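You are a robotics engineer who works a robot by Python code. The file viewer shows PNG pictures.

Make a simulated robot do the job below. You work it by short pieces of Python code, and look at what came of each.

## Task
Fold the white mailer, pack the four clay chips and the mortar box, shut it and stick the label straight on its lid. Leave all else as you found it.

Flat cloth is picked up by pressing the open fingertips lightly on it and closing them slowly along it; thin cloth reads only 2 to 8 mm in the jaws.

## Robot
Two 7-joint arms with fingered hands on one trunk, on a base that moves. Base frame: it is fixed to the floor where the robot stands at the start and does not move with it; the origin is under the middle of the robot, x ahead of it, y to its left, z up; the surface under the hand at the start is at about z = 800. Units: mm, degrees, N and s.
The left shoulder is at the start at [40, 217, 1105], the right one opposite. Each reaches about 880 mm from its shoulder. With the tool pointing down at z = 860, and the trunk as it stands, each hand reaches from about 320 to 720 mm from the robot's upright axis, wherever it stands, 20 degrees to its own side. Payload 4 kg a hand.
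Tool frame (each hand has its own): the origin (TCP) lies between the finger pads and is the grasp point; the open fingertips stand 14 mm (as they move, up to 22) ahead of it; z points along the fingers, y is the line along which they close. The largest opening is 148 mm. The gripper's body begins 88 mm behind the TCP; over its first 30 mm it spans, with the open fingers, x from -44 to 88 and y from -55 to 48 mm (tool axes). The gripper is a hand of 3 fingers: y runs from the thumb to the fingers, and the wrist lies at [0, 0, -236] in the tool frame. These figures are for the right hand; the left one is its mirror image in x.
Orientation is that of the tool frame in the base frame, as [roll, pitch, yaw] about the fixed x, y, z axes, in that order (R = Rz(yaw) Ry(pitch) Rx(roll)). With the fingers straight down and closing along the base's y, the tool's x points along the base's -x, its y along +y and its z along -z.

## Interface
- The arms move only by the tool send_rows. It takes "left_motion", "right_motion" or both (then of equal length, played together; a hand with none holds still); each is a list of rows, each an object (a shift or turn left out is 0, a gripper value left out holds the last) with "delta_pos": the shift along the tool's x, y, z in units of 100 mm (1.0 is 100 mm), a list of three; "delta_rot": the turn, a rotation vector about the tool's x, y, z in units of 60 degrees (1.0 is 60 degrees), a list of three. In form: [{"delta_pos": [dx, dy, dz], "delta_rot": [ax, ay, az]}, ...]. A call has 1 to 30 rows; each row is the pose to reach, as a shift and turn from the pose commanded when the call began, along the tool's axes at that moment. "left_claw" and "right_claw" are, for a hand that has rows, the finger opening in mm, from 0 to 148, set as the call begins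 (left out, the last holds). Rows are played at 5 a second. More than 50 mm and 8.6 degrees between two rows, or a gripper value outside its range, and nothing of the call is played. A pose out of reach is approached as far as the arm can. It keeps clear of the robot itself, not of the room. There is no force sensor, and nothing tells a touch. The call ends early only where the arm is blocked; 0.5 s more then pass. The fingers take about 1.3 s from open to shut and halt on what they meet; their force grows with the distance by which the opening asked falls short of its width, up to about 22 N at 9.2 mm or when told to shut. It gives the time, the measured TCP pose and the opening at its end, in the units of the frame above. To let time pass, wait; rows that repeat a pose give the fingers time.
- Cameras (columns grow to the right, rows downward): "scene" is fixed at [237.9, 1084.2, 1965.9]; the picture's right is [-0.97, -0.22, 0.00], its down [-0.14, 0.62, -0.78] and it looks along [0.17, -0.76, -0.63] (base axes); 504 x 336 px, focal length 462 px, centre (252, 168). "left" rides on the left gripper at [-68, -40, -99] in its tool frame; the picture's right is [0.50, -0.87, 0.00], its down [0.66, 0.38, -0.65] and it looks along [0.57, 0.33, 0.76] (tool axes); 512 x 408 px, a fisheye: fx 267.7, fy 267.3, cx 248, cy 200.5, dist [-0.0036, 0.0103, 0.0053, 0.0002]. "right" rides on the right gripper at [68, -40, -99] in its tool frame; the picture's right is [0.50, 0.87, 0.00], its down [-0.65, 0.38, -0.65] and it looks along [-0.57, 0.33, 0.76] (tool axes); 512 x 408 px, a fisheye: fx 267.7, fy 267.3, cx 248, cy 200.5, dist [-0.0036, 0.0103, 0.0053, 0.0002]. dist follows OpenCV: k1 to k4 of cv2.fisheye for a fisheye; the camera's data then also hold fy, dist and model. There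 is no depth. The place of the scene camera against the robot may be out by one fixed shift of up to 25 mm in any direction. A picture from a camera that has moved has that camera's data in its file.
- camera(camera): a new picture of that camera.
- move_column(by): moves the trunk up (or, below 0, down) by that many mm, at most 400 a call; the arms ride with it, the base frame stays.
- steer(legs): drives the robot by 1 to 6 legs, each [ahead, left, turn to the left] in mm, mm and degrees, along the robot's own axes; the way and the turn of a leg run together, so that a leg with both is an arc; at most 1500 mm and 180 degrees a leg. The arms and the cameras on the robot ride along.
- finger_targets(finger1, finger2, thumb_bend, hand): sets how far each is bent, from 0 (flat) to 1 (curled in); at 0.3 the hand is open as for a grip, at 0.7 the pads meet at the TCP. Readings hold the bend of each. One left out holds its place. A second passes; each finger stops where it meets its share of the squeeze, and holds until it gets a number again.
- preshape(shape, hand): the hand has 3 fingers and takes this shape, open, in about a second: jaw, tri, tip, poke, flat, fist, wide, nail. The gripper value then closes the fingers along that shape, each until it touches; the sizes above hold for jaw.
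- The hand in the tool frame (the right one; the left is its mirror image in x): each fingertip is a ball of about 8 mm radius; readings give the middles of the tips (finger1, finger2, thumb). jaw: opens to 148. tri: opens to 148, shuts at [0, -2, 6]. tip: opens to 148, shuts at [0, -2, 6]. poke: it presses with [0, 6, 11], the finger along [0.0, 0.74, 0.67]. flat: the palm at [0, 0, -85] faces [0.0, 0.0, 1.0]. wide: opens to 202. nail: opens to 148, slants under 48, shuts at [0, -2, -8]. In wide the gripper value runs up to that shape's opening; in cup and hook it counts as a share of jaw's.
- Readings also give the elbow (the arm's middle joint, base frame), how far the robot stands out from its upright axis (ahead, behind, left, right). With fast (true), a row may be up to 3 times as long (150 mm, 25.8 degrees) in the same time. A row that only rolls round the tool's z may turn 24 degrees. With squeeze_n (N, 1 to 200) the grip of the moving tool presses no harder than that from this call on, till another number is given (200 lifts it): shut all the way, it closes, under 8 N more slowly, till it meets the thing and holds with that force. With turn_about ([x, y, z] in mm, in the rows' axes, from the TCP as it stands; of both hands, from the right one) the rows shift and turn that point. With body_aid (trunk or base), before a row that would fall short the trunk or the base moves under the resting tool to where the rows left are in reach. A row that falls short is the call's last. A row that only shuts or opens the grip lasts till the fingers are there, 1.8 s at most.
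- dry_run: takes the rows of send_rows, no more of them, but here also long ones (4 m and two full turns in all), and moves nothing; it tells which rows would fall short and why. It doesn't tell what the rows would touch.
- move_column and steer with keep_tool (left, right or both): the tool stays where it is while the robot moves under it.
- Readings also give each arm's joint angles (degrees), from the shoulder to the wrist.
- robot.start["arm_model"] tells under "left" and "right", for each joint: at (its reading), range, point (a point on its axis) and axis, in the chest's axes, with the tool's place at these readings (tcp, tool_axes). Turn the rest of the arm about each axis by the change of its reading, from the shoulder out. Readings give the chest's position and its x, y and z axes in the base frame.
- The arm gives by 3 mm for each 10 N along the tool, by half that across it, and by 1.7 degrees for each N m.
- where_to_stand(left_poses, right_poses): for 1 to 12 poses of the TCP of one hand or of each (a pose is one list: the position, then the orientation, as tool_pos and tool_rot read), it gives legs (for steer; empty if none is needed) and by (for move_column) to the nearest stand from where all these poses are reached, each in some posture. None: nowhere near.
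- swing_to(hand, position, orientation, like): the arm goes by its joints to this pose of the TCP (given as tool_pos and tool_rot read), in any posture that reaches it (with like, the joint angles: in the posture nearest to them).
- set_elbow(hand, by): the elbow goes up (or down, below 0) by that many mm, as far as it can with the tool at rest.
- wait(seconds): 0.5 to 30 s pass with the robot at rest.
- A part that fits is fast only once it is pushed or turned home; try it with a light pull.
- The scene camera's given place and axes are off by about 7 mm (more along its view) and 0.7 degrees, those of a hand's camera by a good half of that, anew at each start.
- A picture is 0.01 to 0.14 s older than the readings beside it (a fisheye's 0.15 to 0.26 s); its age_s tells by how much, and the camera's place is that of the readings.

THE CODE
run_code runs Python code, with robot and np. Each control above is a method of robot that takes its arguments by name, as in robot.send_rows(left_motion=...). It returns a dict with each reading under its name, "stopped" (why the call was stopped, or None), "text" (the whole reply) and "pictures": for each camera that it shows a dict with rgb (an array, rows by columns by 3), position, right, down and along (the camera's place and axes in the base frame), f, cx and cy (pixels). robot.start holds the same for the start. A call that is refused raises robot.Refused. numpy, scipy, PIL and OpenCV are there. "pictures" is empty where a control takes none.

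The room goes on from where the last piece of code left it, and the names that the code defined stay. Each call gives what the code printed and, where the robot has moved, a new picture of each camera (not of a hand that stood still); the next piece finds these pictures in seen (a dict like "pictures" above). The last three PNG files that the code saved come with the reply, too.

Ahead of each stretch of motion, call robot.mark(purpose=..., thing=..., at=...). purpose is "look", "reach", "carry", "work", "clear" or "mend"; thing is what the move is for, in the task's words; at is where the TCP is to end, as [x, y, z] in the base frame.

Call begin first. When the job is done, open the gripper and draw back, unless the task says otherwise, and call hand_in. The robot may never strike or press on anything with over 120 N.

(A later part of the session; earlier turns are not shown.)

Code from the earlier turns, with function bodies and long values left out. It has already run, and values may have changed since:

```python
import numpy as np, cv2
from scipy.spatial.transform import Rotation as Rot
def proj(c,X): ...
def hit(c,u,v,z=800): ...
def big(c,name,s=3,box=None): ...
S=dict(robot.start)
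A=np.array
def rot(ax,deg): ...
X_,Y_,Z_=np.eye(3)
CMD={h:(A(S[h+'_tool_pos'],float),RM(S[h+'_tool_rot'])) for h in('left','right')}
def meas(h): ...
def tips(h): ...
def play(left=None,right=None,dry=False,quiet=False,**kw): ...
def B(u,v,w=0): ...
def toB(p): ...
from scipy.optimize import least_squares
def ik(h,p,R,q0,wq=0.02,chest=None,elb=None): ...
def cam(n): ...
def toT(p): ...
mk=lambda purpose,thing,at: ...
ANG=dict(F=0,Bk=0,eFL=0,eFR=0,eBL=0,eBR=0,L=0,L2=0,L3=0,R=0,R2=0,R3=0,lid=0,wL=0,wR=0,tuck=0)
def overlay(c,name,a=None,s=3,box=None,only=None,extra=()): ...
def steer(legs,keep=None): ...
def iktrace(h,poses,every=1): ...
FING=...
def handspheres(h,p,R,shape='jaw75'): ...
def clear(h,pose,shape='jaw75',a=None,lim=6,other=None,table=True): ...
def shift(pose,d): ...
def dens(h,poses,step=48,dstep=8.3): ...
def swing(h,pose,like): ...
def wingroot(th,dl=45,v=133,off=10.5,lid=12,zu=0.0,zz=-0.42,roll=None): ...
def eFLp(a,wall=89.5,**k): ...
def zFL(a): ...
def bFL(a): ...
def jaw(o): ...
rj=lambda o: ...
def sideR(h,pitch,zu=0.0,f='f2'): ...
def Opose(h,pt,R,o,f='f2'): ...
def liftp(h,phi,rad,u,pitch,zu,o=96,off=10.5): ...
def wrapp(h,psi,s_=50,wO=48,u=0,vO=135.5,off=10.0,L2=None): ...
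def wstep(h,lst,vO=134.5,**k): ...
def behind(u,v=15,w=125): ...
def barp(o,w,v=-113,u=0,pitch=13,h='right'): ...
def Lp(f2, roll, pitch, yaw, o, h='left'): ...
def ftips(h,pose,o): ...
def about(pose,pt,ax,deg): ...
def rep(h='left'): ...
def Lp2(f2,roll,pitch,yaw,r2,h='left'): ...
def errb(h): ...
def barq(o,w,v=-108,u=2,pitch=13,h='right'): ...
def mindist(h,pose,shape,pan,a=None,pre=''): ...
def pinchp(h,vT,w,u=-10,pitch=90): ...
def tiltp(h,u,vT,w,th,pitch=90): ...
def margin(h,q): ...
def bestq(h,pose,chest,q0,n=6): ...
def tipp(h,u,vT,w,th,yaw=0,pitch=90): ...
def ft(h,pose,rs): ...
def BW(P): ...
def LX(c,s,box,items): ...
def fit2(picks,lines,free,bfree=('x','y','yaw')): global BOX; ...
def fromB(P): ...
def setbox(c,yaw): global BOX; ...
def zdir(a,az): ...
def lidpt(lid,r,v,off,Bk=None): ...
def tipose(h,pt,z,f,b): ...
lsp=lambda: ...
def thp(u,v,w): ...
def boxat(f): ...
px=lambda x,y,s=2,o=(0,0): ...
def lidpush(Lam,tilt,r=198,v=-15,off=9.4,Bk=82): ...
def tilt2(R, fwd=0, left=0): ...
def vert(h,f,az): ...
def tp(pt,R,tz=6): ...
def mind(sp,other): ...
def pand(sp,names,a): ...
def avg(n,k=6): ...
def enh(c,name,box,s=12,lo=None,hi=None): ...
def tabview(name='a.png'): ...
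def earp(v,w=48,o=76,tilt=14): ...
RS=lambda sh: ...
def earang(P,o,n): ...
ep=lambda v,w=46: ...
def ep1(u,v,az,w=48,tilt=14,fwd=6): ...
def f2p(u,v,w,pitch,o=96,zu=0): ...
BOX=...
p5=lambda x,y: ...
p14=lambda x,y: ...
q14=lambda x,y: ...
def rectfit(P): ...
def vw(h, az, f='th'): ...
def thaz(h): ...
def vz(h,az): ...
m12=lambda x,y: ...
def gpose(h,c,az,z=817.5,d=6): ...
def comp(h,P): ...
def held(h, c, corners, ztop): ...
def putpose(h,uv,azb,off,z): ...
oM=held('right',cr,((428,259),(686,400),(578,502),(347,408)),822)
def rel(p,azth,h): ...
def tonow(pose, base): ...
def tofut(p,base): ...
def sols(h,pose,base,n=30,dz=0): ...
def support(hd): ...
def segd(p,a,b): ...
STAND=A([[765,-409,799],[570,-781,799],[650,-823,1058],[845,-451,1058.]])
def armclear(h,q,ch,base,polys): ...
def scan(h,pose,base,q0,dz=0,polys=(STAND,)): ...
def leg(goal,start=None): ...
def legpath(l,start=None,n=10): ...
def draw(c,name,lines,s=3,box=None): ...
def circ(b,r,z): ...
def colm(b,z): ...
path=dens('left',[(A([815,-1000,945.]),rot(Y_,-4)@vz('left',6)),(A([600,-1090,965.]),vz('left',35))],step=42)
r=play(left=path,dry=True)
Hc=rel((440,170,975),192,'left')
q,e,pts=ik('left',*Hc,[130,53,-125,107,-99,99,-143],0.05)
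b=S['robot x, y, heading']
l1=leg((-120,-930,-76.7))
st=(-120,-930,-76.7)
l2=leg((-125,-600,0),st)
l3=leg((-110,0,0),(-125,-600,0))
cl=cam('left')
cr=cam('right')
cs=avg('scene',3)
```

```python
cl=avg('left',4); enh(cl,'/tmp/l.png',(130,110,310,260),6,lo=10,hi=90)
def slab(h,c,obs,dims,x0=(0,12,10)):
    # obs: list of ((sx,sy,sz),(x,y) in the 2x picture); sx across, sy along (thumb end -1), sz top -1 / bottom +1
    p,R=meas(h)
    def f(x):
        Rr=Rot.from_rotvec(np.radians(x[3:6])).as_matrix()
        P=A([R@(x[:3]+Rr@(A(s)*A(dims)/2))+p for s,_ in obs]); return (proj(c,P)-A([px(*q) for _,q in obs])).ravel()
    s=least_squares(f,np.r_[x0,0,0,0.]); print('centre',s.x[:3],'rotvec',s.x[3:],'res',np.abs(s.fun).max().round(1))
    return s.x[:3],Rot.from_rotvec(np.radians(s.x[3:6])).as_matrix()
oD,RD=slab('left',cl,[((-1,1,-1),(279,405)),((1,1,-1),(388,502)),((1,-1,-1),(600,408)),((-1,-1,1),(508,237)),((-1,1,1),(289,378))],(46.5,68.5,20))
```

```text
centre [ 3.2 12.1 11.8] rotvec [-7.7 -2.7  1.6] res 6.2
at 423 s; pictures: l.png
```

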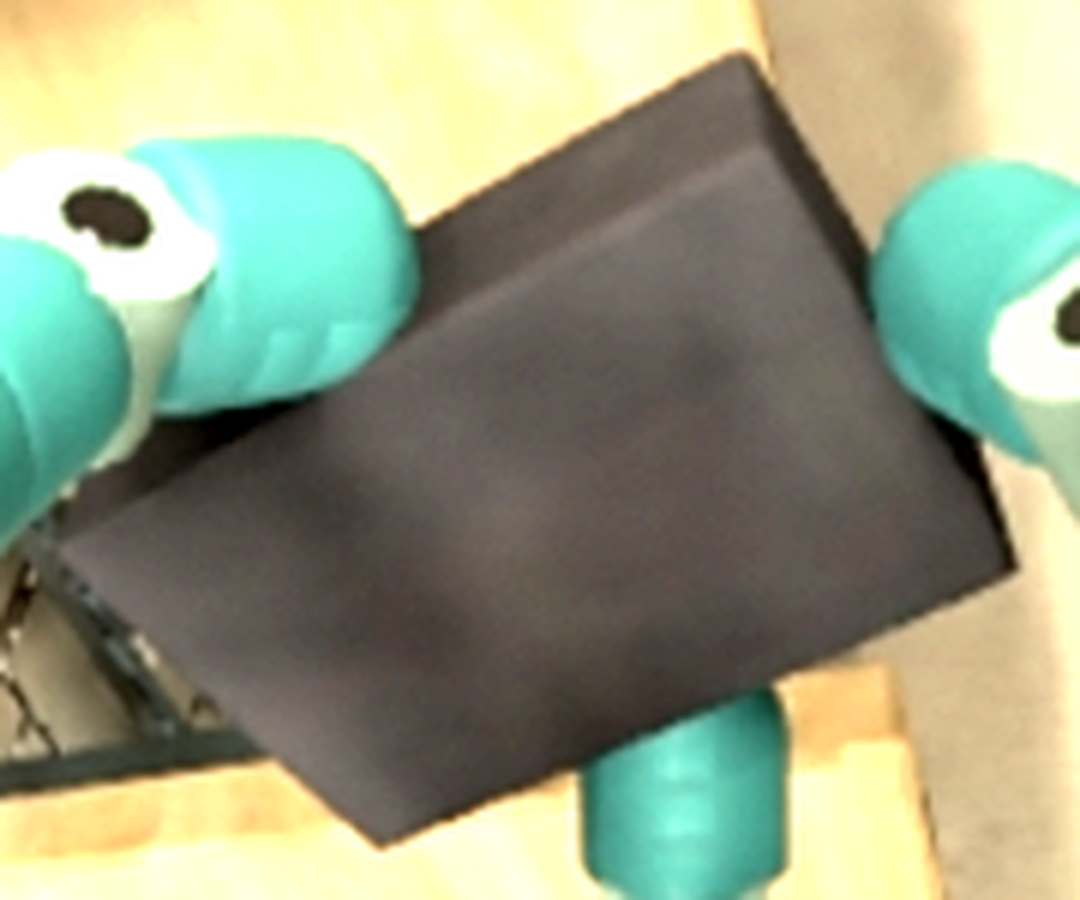

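```python
q6=lambda x,y:(2*(x/6+130),2*(y/6+110))
oD,RD=slab('left',cl,[((-1,1,-1),q6(52,548)),((1,1,-1),q6(383,850)),((1,-1,-1),q6(1019,570)),((-1,-1,1),q6(745,48)),((-1,-1,-1),q6(768,148))],(46.5,68.5,20))
for s in [(-1,1,1),(1,1,1),(1,-1,1),(-1,-1,1)]: print(oD+RD@(A(s)*A([46.5,68.5,20])/2))
# brown and yellow as they lie now
cs=avg('scene',3)
print('brown',[toB(hit(cl,*px(*q),821)) for q in[(229,73),(122,125)]])
print(ANG)
```

```text
centre [ 2.2 11.5 11.5] rotvec [-3.7 -0.5  0.7] res 0.7
[-21.5  46.   19.1]
[25.  46.6 19.4]
[ 25.8 -21.7  23.9]
[-20.7 -22.3  23.5]
brown [array([-4.4, 66.3, 21. ]), array([65.9, 67.5, 21. ])]
{'F': 86, 'Bk': 86, 'eFL': 90, 'eFR': 90, 'eBL': 91, 'eBR': 90, 'L': 90, 'L2': 88, 'L3': 92, 'R': 90, 'R2': 88, 'R3': 92, 'lid': -17, 'wL': 0, 'wR': 22, 'tuck': -4}
at 423 s; pictures: none, as the robot has not moved
```

```python
PD=putpose('left',(33,-51),179.3,oD[:2],822.8); print(toB(PD[0]))
over=shift(PD,(-12,8,118))
path=dens('left',[over],step=45)+[shift(PD,(-4,2,84)),shift(PD,(0,0,45)),shift(PD,(0,0,16))]
oth=handspheres('right',*CMD['right'],'jaw50' if 'jaw50' in FING else 'jaw75')
print(list(FING.keys()))
for P in path+[PD]: print(toB(P[0]),clear('left',P,'jaw75',lim=12,other=oth,table=False))
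iktrace('left',path+[PD],2)
play(left=path+[PD],dry=True);
```

```text
[ 21.4 -53.1  22.8]
['jaw148', 'jaw75', 'nail40', 'shut', 'flat', 'jaw118', 'jaw96', 'jaw98', 'jaw97', 'jaw93', 'jaw83', 'jaw69', 'jaw52', 'jaw38', 'jaw21', 'jaw68', 'jaw90', 'jaw132', 'jaw108', 'jaw70', 'jaw85', 'jaw80', 'jaw71', 'jaw59', 'jaw44', 'jaw32', 'jaw19', 'jaw140', 'jaw55', 'f1c', 'jaw100', 'jaw107', 'jaw61', 'jaw53', 'jaw43', 'jaw28', 'jaw10', 'jaw62', 'jaw72', 'jaw40', 'jaw84', 'jaw48', 'jaw60', 'jaw30', 'jaw12', 'jaw121', 'jaw16', 'jaw46', 'jaw66', 'jaw20', 'jaw56', 'jaw8', 'jaw125', 'jaw102', 'jaw79', 'jaw33', 'jaw0', 'jaw45', 'jaw15', 'jaw76', 'jaw42', 'jaw87', 'jaw57', 'jaw26', 'jaw25', 'jaw50', 'jaw58', 'jaw64', 'jaw36', 'jaw37', 'jaw29', 'jaw13', 'jaw5', 'jaw110']
[-89.4 120.  169.1] 
[-69.9  86.6 163.4] 
[-50.3  53.3 157.8] 
[-30.7  19.9 152.1] 
[-11.1 -13.5 146.4] 
[  8.5 -46.8 140.8] 
[ 17.2 -51.6 106.8] 
[ 21.4 -53.1  67.8] f12/R3:9 f12/R2:9 f11/R3:11 f11/R2:11
[ 21.4 -53.1  38.8] f11/R3:-1 f11/R2:-1 f11/eBR:5 f11/R:7 f12/R3:8
[ 21.4 -53.1  22.8] f11/R3:-4 f11/R2:-1 f11/eBR:1 f10/R3:3 f10/R2:3 f11/R:4 f1tip/base:7 f2tip/base:7 thtip/base:7 f12/R3:8 f10/eBR:9 f10/R:10 f12/base:11 f22/base:11 th2/base:11
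0 e0.0 [ 119.2   30.  -112.2  106.2  -95.    92.7 -130.3] elb [ 232.8  396.8 1253.9] wr [-89.2 119.3 404.8]
2 e0.0 [ 115.2   18.4 -110.6   94.7  -93.9   92.  -136.3] elb [ 264.8  326.4 1244.7] wr [-50.2  52.8 393.5]
4 e0.0 [ 111.7    6.3 -110.2   79.4  -92.8   93.  -146.3] elb [ 282.4  250.  1228.4] wr [-11.1 -13.6 382.2]
6 e0.0 [ 106.1   -1.7 -111.6   67.2  -93.4   91.9 -152.7] elb [ 291.1  199.1 1193.3] wr [ 17.2 -51.7 342.5]
8 e0.0 [  99.1   -2.7 -113.5   65.7  -96.1   86.2 -149.9] elb [ 299.   193.1 1148.6] wr [ 21.5 -53.1 274.5]
9 e0.0 [  97.5   -2.9 -114.    65.3  -96.8   84.9 -149.2] elb [ 300.  192. 1138.] wr [ 21.5 -53.1 258.5]
every row is in reach
left fingertips at the last pose, as now bent (base frame): [[455.0, -63.0, 818.0], [465.0, -7.0, 817.0], [417.0, -30.0, 818.0]]
at 423 s; pictures: scene
```

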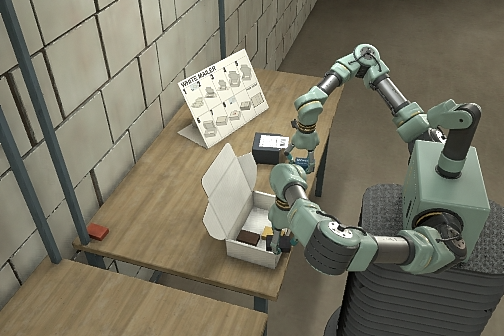

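```python
PD=putpose('left',(36,-44),179.3,oD[:2],822.8); print(toB(PD[0]))
over=shift(PD,(-12,8,118))
path=dens('left',[over],step=45)+[shift(PD,(-4,2,84)),shift(PD,(0,0,50)),shift(PD,(0,0,26))]
for P in path[-2:]+[PD]: print(toB(P[0]),clear('left',P,'jaw64',lim=10,other=oth,table=False))
mk('carry','dark clay chip',PD[0])
play(left=path)
cl=avg('left',2); cr=avg('right',2); overlay(cl,'/tmp/l.png',s=2); overlay(cr,'/tmp/r.png',s=2)
```

```text
[ 24.4 -46.1  22.8]
[ 24.4 -46.1  72.8] 
[ 24.4 -46.1  48.8] 
[ 24.4 -46.1  22.8] f11/R3:6 f1tip/base:7 f2tip/base:7 thtip/base:7 f11/R2:7
["left joints allow a turn about the tool's z of: [20.0, -330.0]"]
left pos [448.2 -27.3 848.1] err [ 1.8  1.1 -0.7] angerr 0.3 open 45.5 bend [0.57, 0.55, 0.6] q [100.9, -1.0, -113.1, 68.1, -96.1, 86.6, -149.4] elb [298.2, 202.5, 1156.6]
at 426 s; pictures: scene, left, l.png, r.png
```

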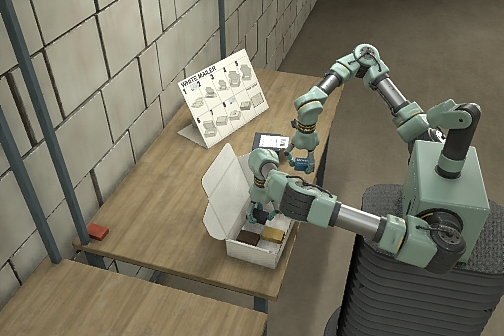

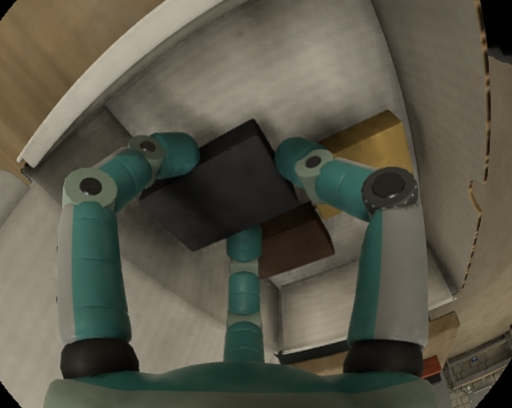

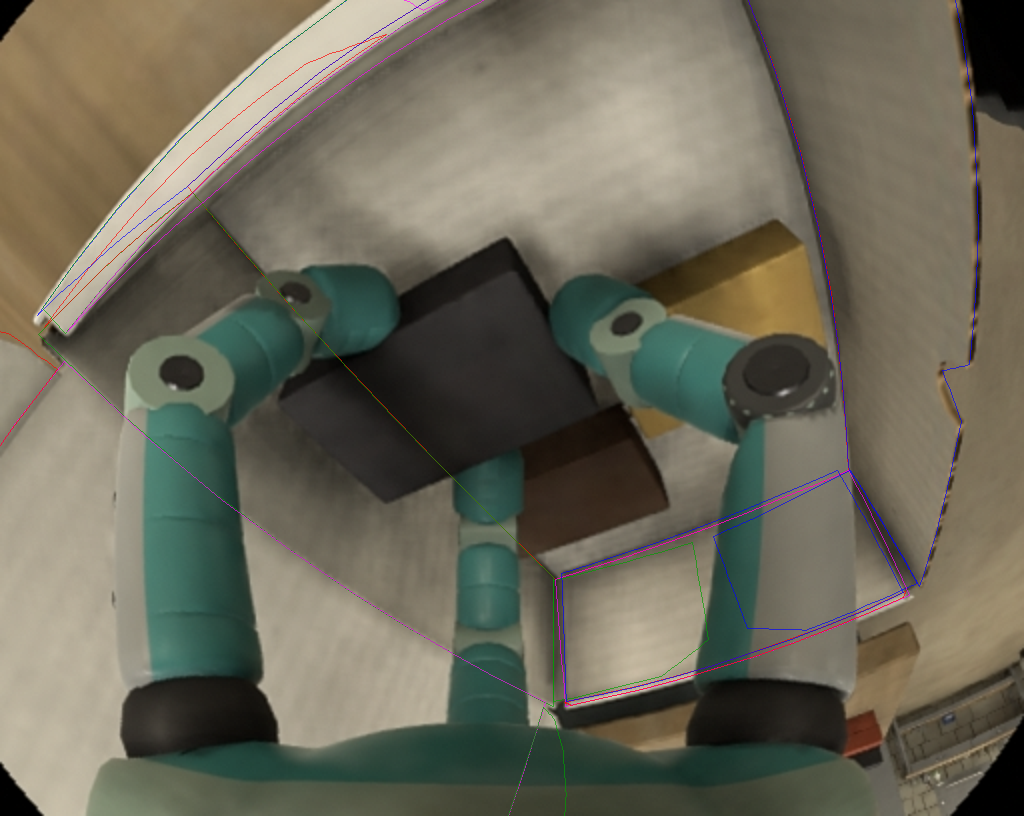

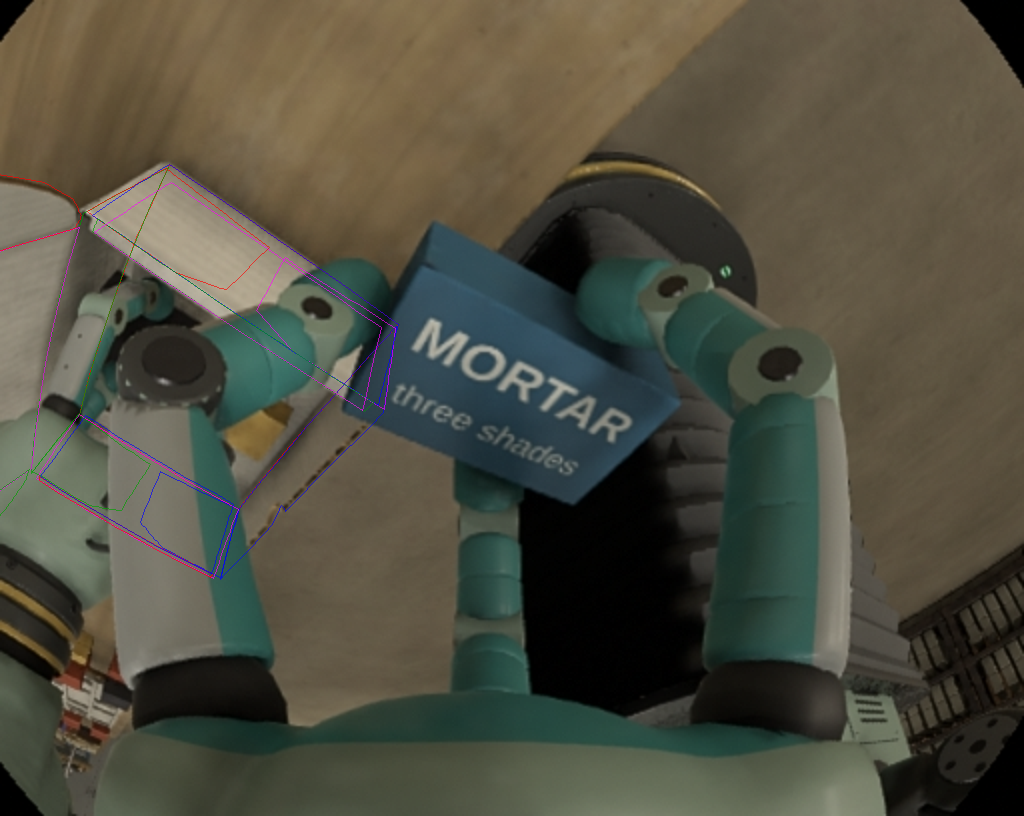

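```python
print('yellow',[toB(hit(cl,*px(*q),z)) for q,z in[((777,220),801.5),((803,243),821),((650,436),821)]],'brown',[toB(hit(cl,*px(*q),z)) for q,z in[((622,404),801.5),((668,505),821)]])
PDc=shift(PD,(-1.5,-1,0.4))
play(left=[shift(PDc,(0,0,12)),shift(PDc,(0,0,3)),PDc])
print(toB(tips('left')))
```

```text
yellow [array([-67.8, -23.2,   1.5]), array([-67.2, -25. ,  21. ]), array([-1.1, 22.5, 21. ])] brown [array([ 5.4, 21.8,  1.5]), array([ 4.9, 64.5, 21. ])]
["left joints allow a turn about the tool's z of: [20.0, -340.0]"]
left pos [445.6 -28.5 824. ] err [0.7 0.9 0.8] angerr 0.3 open 46.0 bend [0.57, 0.55, 0.6] q [98.5, -1.2, -113.8, 68.2, -97.2, 84.5, -147.7] elb [302.6, 201.8, 1145.0]
[[ 41.4 -73.6  19.1]
 [ 42.6 -16.6  18.5]
 [ -2.4 -45.9  19. ]]
at 427 s; pictures: scene, left
```

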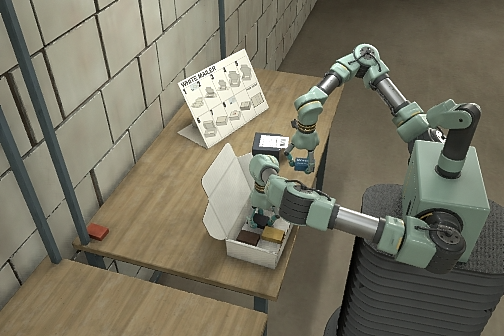

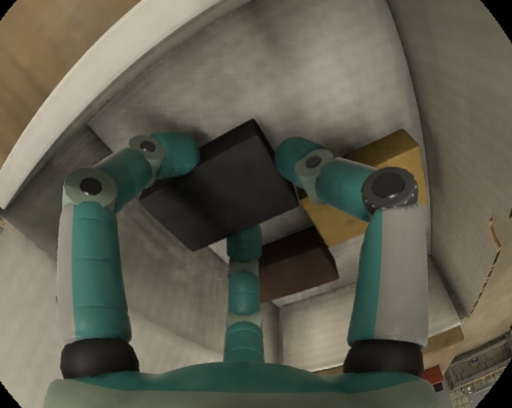

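```python
cr=avg('right',3)
oMM,RM_=slab('right',cr,[((1,-1,-1),(427,263)),((1,-1,1),(435,223)),((-1,-1,-1),(343,410)),((-1,1,-1),(575,505)),((1,1,-1),(682,402))],(45,70,23))
print(oM)
# neighbour things, from the earlier view
c0=seen['scene']
for P in[(0,0)]: pass
print('red', [hit(cs,*px(*q,3),819.5) for q in[(262,683),(275,670),(327,683),(303,708)]])
```

```text
centre [-1.2  7.1  4.8] rotvec [-0.  -1.   1.1] res 0.5
[ 0.7  7.5 -5.2]
red [array([1023.1,  135.6,  819.5]), array([1018.5,  113.7,  819.5]), array([951.1, 119.5, 819.5]), array([959.9, 160.6, 819.5])]
at 427 s; pictures: none, as the robot has not moved
```

```python
print('scene lower edge',[hit(cs,u,335,800) for u in(0,90,180,265)])
PM=putpose('right',(-31,-1),0,oMM[:2],838.6); print(toB(PM[0]))
L0=CMD['left']; b=S['robot x, y, heading']
up=[L0,L0,shift(L0,(0,0,30)),shift(L0,(-2,0,70)),shift(L0,(-12,8,110))]
Ls=rel((130,470,985),60,'left'); print(Ls[0])
az0=BOX['yaw']+179.3; az1=360+60+b[2]
n=16; way=A([up[-1][0],[400,60,975],[330,220,985],[220,380,985],Ls[0]]); cum=np.r_[0,np.cumsum(np.linalg.norm(np.diff(way,axis=0),axis=1))]
out=[(A([np.interp(t*cum[-1],cum,way[:,i]) for i in range(3)]),vz('left',az0+(az1-az0)*t)) for t in np.arange(1,n+1)/n]
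Lp=up+out
R0=CMD['right']
rin=dens('right',[shift(PM,(-3,-25,105))],step=42)+[shift(PM,(0,-4,78)),shift(PM,(0,0,45)),shift(PM,(0,0,22))]
Rp=[R0]*(len(up)+4)+rin
print(len(Lp),len(Rp))
for i,(a_,b_) in enumerate(zip(Lp,Rp+[Rp[-1]]*30)):
    print(i,a_[0],b_[0],'|',clear('left',a_,'jaw64',lim=8,other=handspheres('right',*b_,'jaw44'),table=False),'|',clear('right',b_,'jaw44',lim=12,table=False),'%.0f'%np.linalg.norm((a_[0]-b_[0])[:2]))
print(clear('right',PM,'jaw70',lim=12,table=False))
iktrace('left',Lp,4); iktrace('right',rin,4)
play(left=Lp,right=Rp,dry=True);
```

```text
scene lower edge [array([1071.1,  547.4,  800. ]), array([827.4, 492.9, 800. ]), array([583.6, 438.3, 800. ]), array([353.4, 386.8, 800. ])]
[-23.9  -2.2  38.6]
[ 34.  490.7 985. ]
21 17
0 [444.9 -29.4 823.2] [ 334.4 -194.6  961.7] | f11/R3:4 f11/R2:6 f1tip/base:7 f2tip/base:7 thtip/base:7 |  199
1 [444.9 -29.4 823.2] [ 334.4 -194.6  961.7] | f11/R3:4 f11/R2:6 f1tip/base:7 f2tip/base:7 thtip/base:7 |  199
2 [444.9 -29.4 853.2] [ 334.4 -194.6  961.7] |  |  199
3 [442.9 -29.4 893.2] [ 334.4 -194.6  961.7] |  |  198
4 [432.9 -21.4 933.2] [ 334.4 -194.6  961.7] |  |  199
5 [418.5  14.3 951.5] [ 334.4 -194.6  961.7] |  |  225
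6 [404.   50.1 969.9] [ 334.4 -194.6  961.7] |  |  254
7 [387.7  88.2 976.8] [ 334.4 -194.6  961.7] |  |  288
8 [370.6 127.2 979.2] [ 334.4 -194.6  961.7] |  |  324
9 [353.5 166.2 981.6] [ 347.8 -156.3  958.1] |  |  323
10 [336.4 205.3 984.1] [ 361.3 -118.1  954.5] |  |  324
11 [315.  241.9 985. ] [374.7 -79.8 950.8] |  |  327
12 [290.8 277.  985. ] [388.1 -41.5 947.2] |  |  333
13 [266.6 312.2 985. ] [401.6  -3.2 943.6] |  |  343
14 [242.4 347.4 985. ] [404.6  17.8 916.6] |  |  367
15 [217.4 381.6 985. ] [404.6  21.8 883.6] |  |  406
16 [180.7 403.4 985. ] [404.6  21.8 860.6] |  |  442
17 [144.  425.2 985. ] [404.6  21.8 860.6] |  |  480
18 [107.4 447.1 985. ] [404.6  21.8 860.6] |  |  519
19 [ 70.7 468.9 985. ] [404.6  21.8 860.6] |  |  558
20 [ 34.  490.7 985. ] [404.6  21.8 860.6] |  |  598

0 e0.0 [  97.7   -2.2 -114.    65.8  -96.8   84.9 -149.5] elb [ 301.5  196.9 1138.3] wr [ 23.1 -47.3 258.9]
4 e0.0 [ 109.3    0.5 -110.7   70.3  -92.5   93.7 -152.8] elb [ 287.8  213.5 1212.2] wr [ 10.2 -41.1 368.9]
8 e0.0 [ 118.4   26.  -110.   101.1  -94.6   94.9  -86.5] elb [ 244.7  373.5 1254.8] wr [-72.1  97.5 414.9]
12 e0.0 [ 126.5   52.8 -113.7  121.9 -100.1  101.8  -32.3] elb [ 143.   513.7 1236.6] wr [-171.9  234.9  420.7]
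16 e0.0 [ 141.    83.2 -116.7  134.5 -115.4  129.3    3.8] elb [  -4.3  599.7 1147.6] wr [-298.4  344.7  420.7]
20 e0.0 [ 103.7  115.5  -66.5  139.1 -136.6  161.    17. ] elb [-190.5  582.6 1082. ] wr [-455.7  411.   420.7]
0 e0.0 [ 125.    35.1 -122.   110.3  -90.8   85.5   36.3] elb [ 202.4 -383.2 1267.6] wr [ -55.  -186.7  393.7]
4 e0.0 [ 116.4   11.1 -116.3   88.1  -87.    85.7   49.2] elb [ 268.8 -238.4 1250.8] wr [-23.4 -27.4 379.2]
7 e0.0 [ 107.5    6.9 -118.5   86.2  -91.3   78.4   55.9] elb [ 290.3 -212.1 1197.8] wr [-23.9  -2.2 296.2]
left hand would fall short: row 17, 18, 19, 20, 21 (row 17: joint 3, 7 at its end (1 is at the shoulder); short by 23.0 mm and 176.0 degrees; another posture of the arm reaches the last pose; with body_aid the robot looks for a place from which the rows are in reach)
left fingertips at the last pose, as now bent (base frame): [[2.0, 491.0, 980.0], [50.0, 461.0, 979.0], [47.0, 514.0, 980.0]]
right fingertips at the last pose, as now bent (base frame): [[385.0, -2.0, 855.0], [393.0, 55.0, 855.0], [439.0, 20.0, 856.0]]
at 427 s; pictures: scene
```

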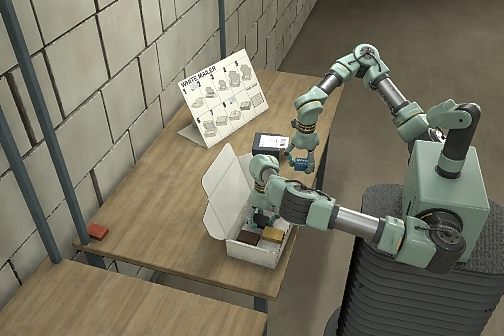

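```python
def torows(h,poses):
    p0,R0=CMD[h]; out=[]; prev=np.zeros(3)
    for p,R in poses:
        v=np.degrees(Rot.from_matrix(R0.T@R).as_rotvec()); n=np.linalg.norm(v)
        if n>1e-6:
            v2=v*(n-360)/n
            if np.linalg.norm(v2-prev)<np.linalg.norm(v-prev): v=v2
        prev=v; out.append(dict(delta_pos=[float(x) for x in R0.T@(p-p0)/100],delta_rot=[float(x) for x in v/60]))
    return out
enh(cr,'/tmp/r.png',(0,250,110,408),6)
print([hit(cr,*px(*q),800) for q in[(22,597),(38,610),(70,626),(88,636),(25,626),(115,655)]])
```

```text
[array([666.8, 747.8, 800. ]), array([637.3, 778.3, 800. ]), array([570.5, 778.8, 800. ]), array([534.1, 789.2, 800. ]), array([692.8, 955.4, 800. ]), array([479.5, 840.3, 800. ])]
at 427 s; pictures: r.png
```

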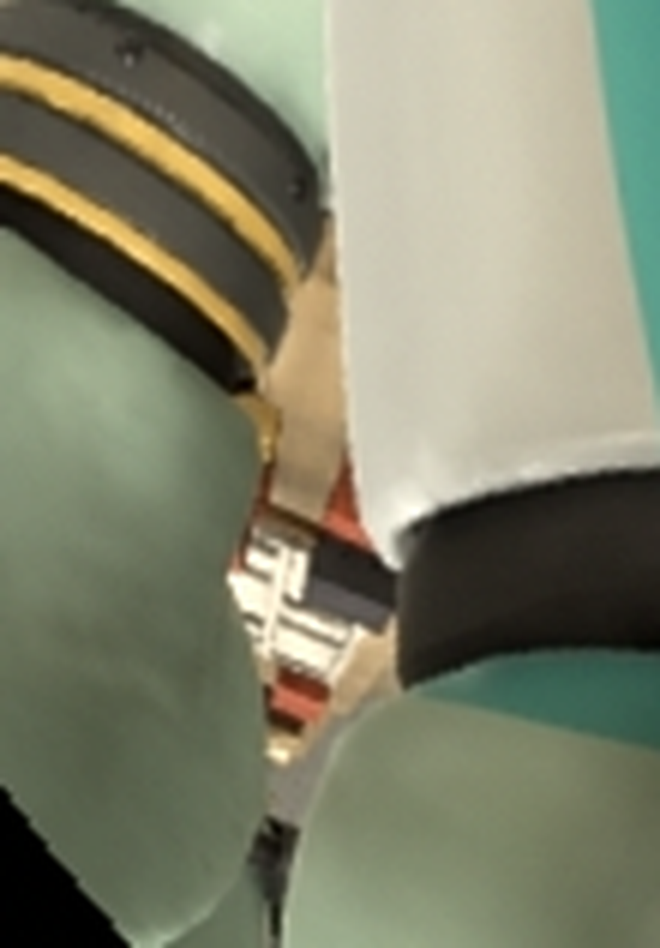

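```python
Ls=rel((170,570,985),60,'left'); print(Ls[0])
n=16; way=A([up[-1][0],[400,60,975],[340,230,985],[240,430,985],Ls[0]]); cum=np.r_[0,np.cumsum(np.linalg.norm(np.diff(way,axis=0),axis=1))]
out=[(A([np.interp(t*cum[-1],cum,way[:,i]) for i in range(3)]),vz('left',az0+(az1-az0)*t)) for t in np.arange(1,n+1)/n]
Lp=up+out; print(cum[-1]/n)
iktrace('left',Lp,4)
r=play(left=Lp,right=Rp,dry=True)
if 'every row is in reach' in r['text']:
    mk('clear','dark clay chip',up[-1][0])
    play(left=up,left_claw=64)
    mk('carry','mortar box',PM[0])
    play(left=out,right=Rp[len(up):])
    cr=avg('right',2); cs=cam('scene'); overlay(cr,'/tmp/r.png',s=2); overlay(cs,'/tmp/s.png',s=6,box=(195,120,345,285))
```

```text
[ 74.4 590.6 985. ]
45.75424838106203
0 e0.0 [  97.7   -2.2 -114.    65.8  -96.8   84.9 -149.5] elb [ 301.5  196.9 1138.3] wr [ 23.1 -47.3 258.9]
4 e0.0 [ 109.3    0.5 -110.7   70.3  -92.5   93.7 -152.8] elb [ 287.8  213.5 1212.2] wr [ 10.2 -41.1 368.9]
8 e0.0 [ 118.8   27.8 -110.6  101.7  -94.8   95.1  -87.9] elb [ 239.9  384.2 1254.5] wr [-73.1 111.1 415.5]
12 e0.0 [ 128.    56.2 -116.4  118.8 -101.8  103.8  -39.6] elb [ 127.1  527.9 1230.2] wr [-166.7  267.8  420.7]
16 e0.0 [ 144.    86.7 -121.2  123.2 -126.4  136.9  -15.7] elb [ -18.5  603.4 1130.6] wr [-281.8  407.4  420.7]
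20 e0.0 [ 101.3  112.5  -71.9  117.2 -151.7  161.    -5.1] elb [-171.9  589.4 1088.7] wr [-429.6  515.5  420.7]
every row is in reach
left fingertips at the last pose, as now bent (base frame): [[42.0, 590.0, 980.0], [91.0, 561.0, 979.0], [87.0, 614.0, 980.0]]
right fingertips at the last pose, as now bent (base frame): [[385.0, -2.0, 855.0], [393.0, 55.0, 855.0], [439.0, 20.0, 856.0]]
["left joints allow a turn about the tool's z of: [10.0, -330.0]"]
left pos [435.6 -18.8 932.1] err [ 2.7  2.6 -1.1] angerr 0.4 open 63.6 bend [0.53, 0.53, 0.53] q [109.8, 1.4, -110.8, 71.8, -92.6, 93.1, -151.8] elb [285.9, 220.6, 1217.2]
Traceback (most recent call last):
  File "code310", line 11, in <module>
    play(left=out,right=Rp[len(up):])
    ~~~~^^^^^^^^^^^^^^^^^^^^^^^^^^^^^
  File "code6", line 44, in play
    r=upd(robot.send_rows(**a,**kw))
          ~~~~~~~~~~~~~~~^^^^^^^^^^
Refused: row 1 steps farther than a row can; nothing moved
at 429 s; pictures: scene, left
```

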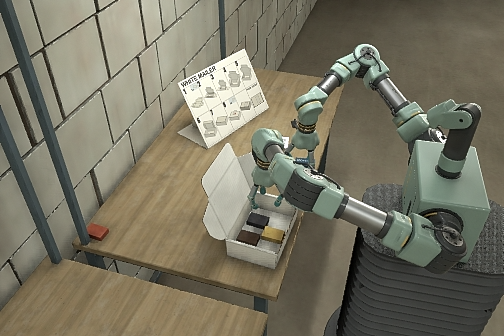

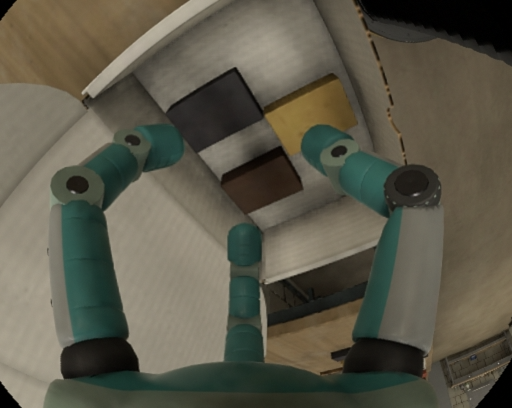

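```python
play(left=out,right=Rp[len(up):],fast=True)
cr=avg('right',2); cs=cam('scene'); overlay(cr,'/tmp/r.png',s=2); overlay(cs,'/tmp/s.png',s=6,box=(195,120,345,285))
```

```text
["left joints allow a turn about the tool's z of: [190.0, -180.0]", "right joints allow a turn about the tool's z of: [110.0, -220.0]"]
left pos [ 75.7 598.2 983.7] err [ 1.3  7.6 -1.3] angerr 0.4 open 63.6 bend [0.53, 0.53, 0.53] q [102.3, 112.8, -72.7, 116.6, -152.6, 161.1, -6.0] elb [-174.2, 587.5, 1090.9]
right pos [405.6  27.9 863.3] err [1.  6.1 2.7] angerr 0.4 open 43.4 bend [0.56, 0.57, 0.55] q [107.7, 6.5, -118.4, 86.3, -91.1, 77.9, 56.3] elb [290.1, -209.1, 1199.4]
at 434 s; pictures: scene, right, left, r.png, s.png
```

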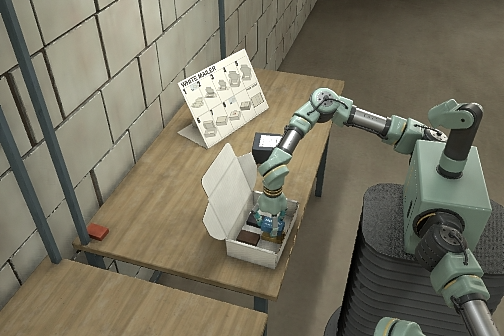

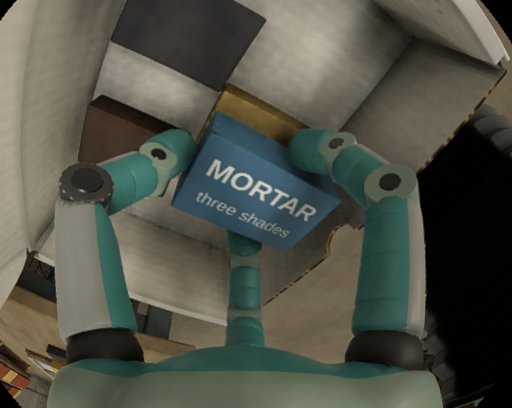

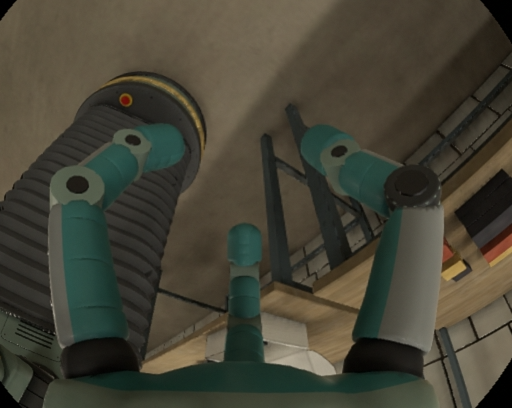

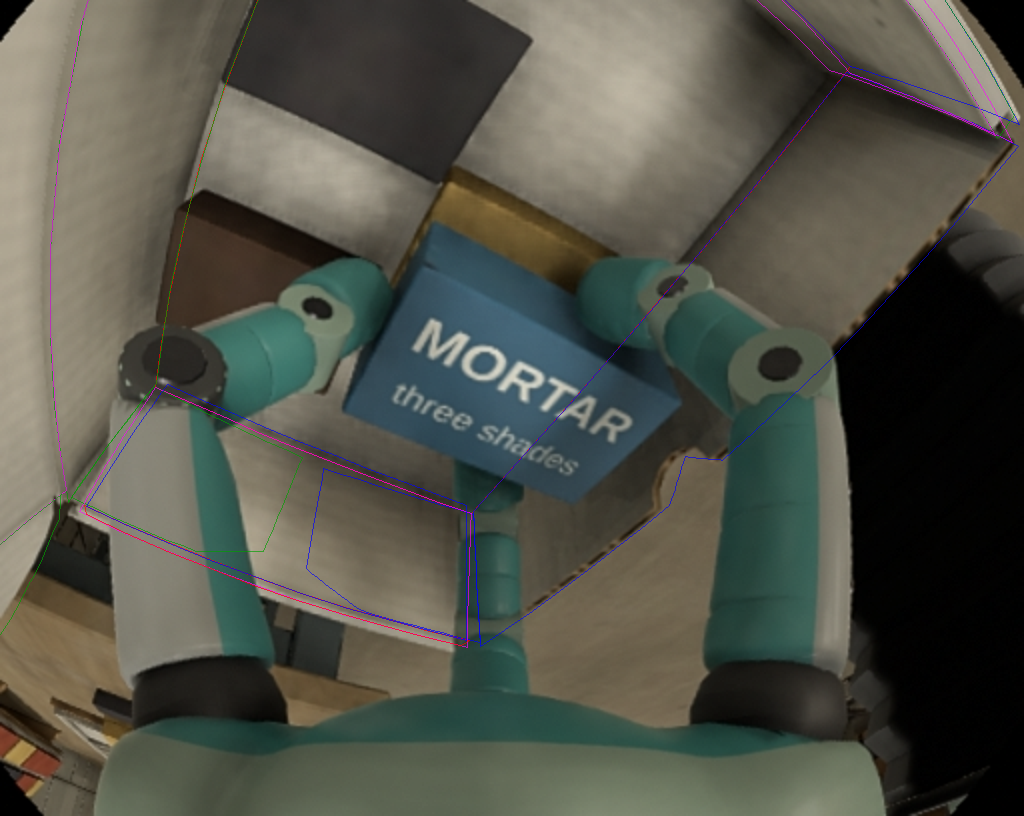

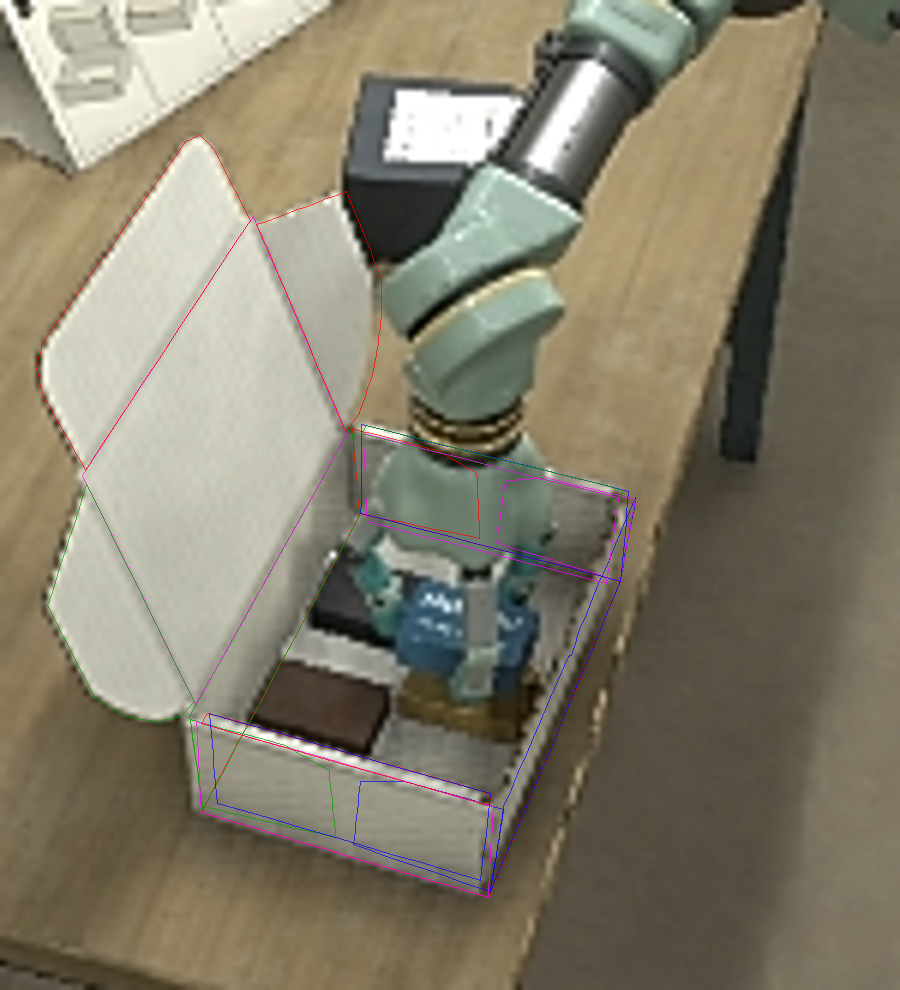

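```python
print([toB(hit(cr,*px(*q),z)) for q,z in[((449,181),821.5),((455,167),801.5),((440,184),821.5),((532,40),821.5)]])
e=meas('right')[0]-CMD['right'][0]
PMc=shift(PM,(-e[0]-1,-e[1],-e[2]*0.7-0.5))
play(right=[shift(PMc,(0,0,12)),shift(PMc,(0,0,3)),PMc])
print(toB(meas('right')[0]))
cr=avg('right',2); big(cr,'/tmp/r.png',2)
```

```text
[array([  4.7, -22. ,  21.5]), array([  3.7, -20.9,   1.5]), array([  6.4, -20.1,  21.5]), array([  5.7, -66.4,  21.5])]
["right joints allow a turn about the tool's z of: [110.0, -230.0]"]
right pos [402.6  19.6 839. ] err [0.  4.  2.8] angerr 0.4 open 43.4 bend [0.56, 0.57, 0.55] q [105.5, 7.5, -119.5, 87.8, -93.0, 75.4, 58.4] elb [291.9, -215.5, 1187.8]
[-25.6  -4.6  39. ]
at 435 s; pictures: scene, right, r.png
```

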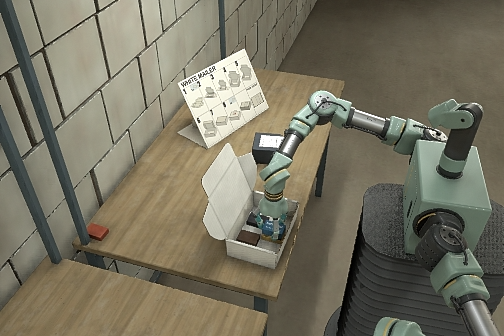

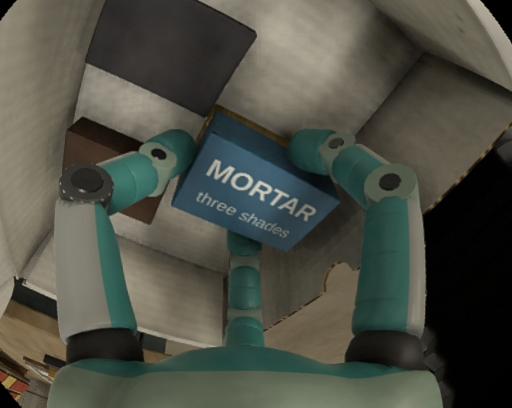

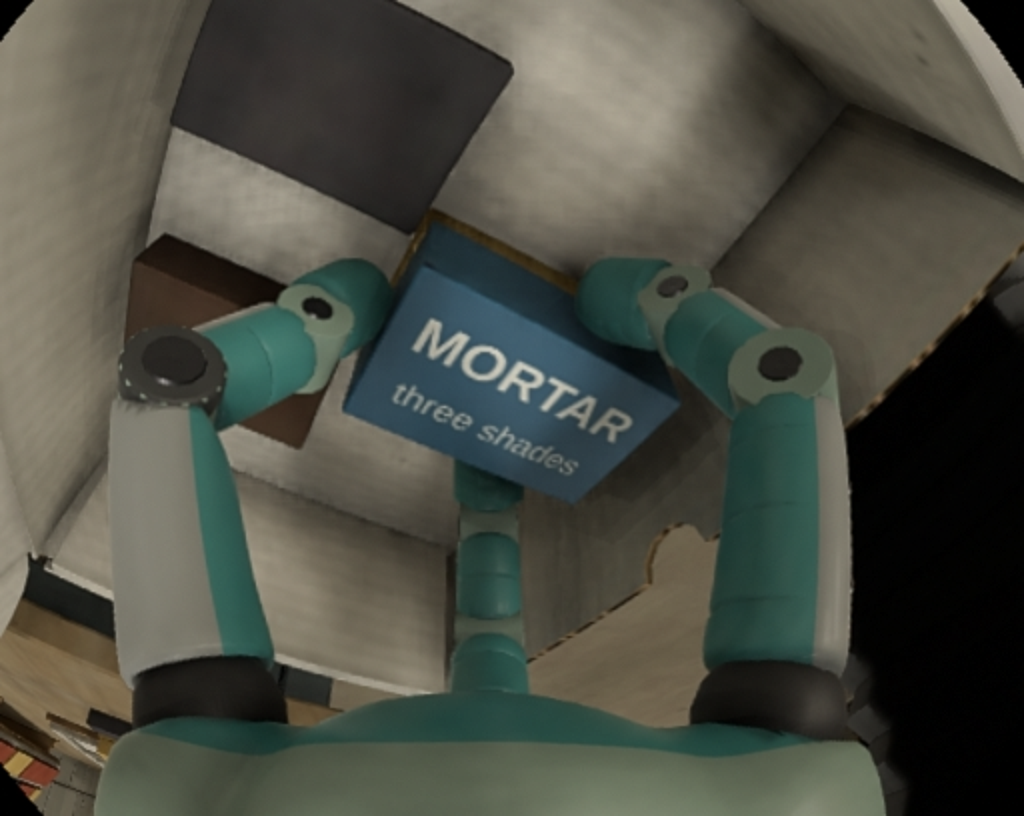

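```python
R0=shift(CMD['right'],(0,0,-0.8))
Rr=(A([345,-70,975.]),R0[1])
mk('clear','mortar box',Rr[0])
play(right=[R0,R0,R0,shift(R0,(0,0,28)),shift(R0,(0,0,66)),shift(R0,(-12,-18,105)),shift(R0,(-35,-50,128)),Rr],right_claw=66)
cr=avg('right',2); cs=avg('scene',4); big(cr,'/tmp/r.png',2); overlay(cs,'/tmp/s.png',s=6,box=(195,120,345,285)); enh(cs,'/tmp/red.png',(65,205,125,255),16)
```

```text
["right joints allow a turn about the tool's z of: [120.0, -220.0]"]
right pos [341.4 -69.4 975.8] err [-3.6  0.6  0.8] angerr 0.4 open 66.6 bend [0.52, 0.52, 0.52] q [123.6, 24.1, -115.6, 107.9, -87.9, 85.5, 55.2] elb [230.5, -319.5, 1285.3]
at 439 s; pictures: scene, right, r.png, s.png, red.png
```

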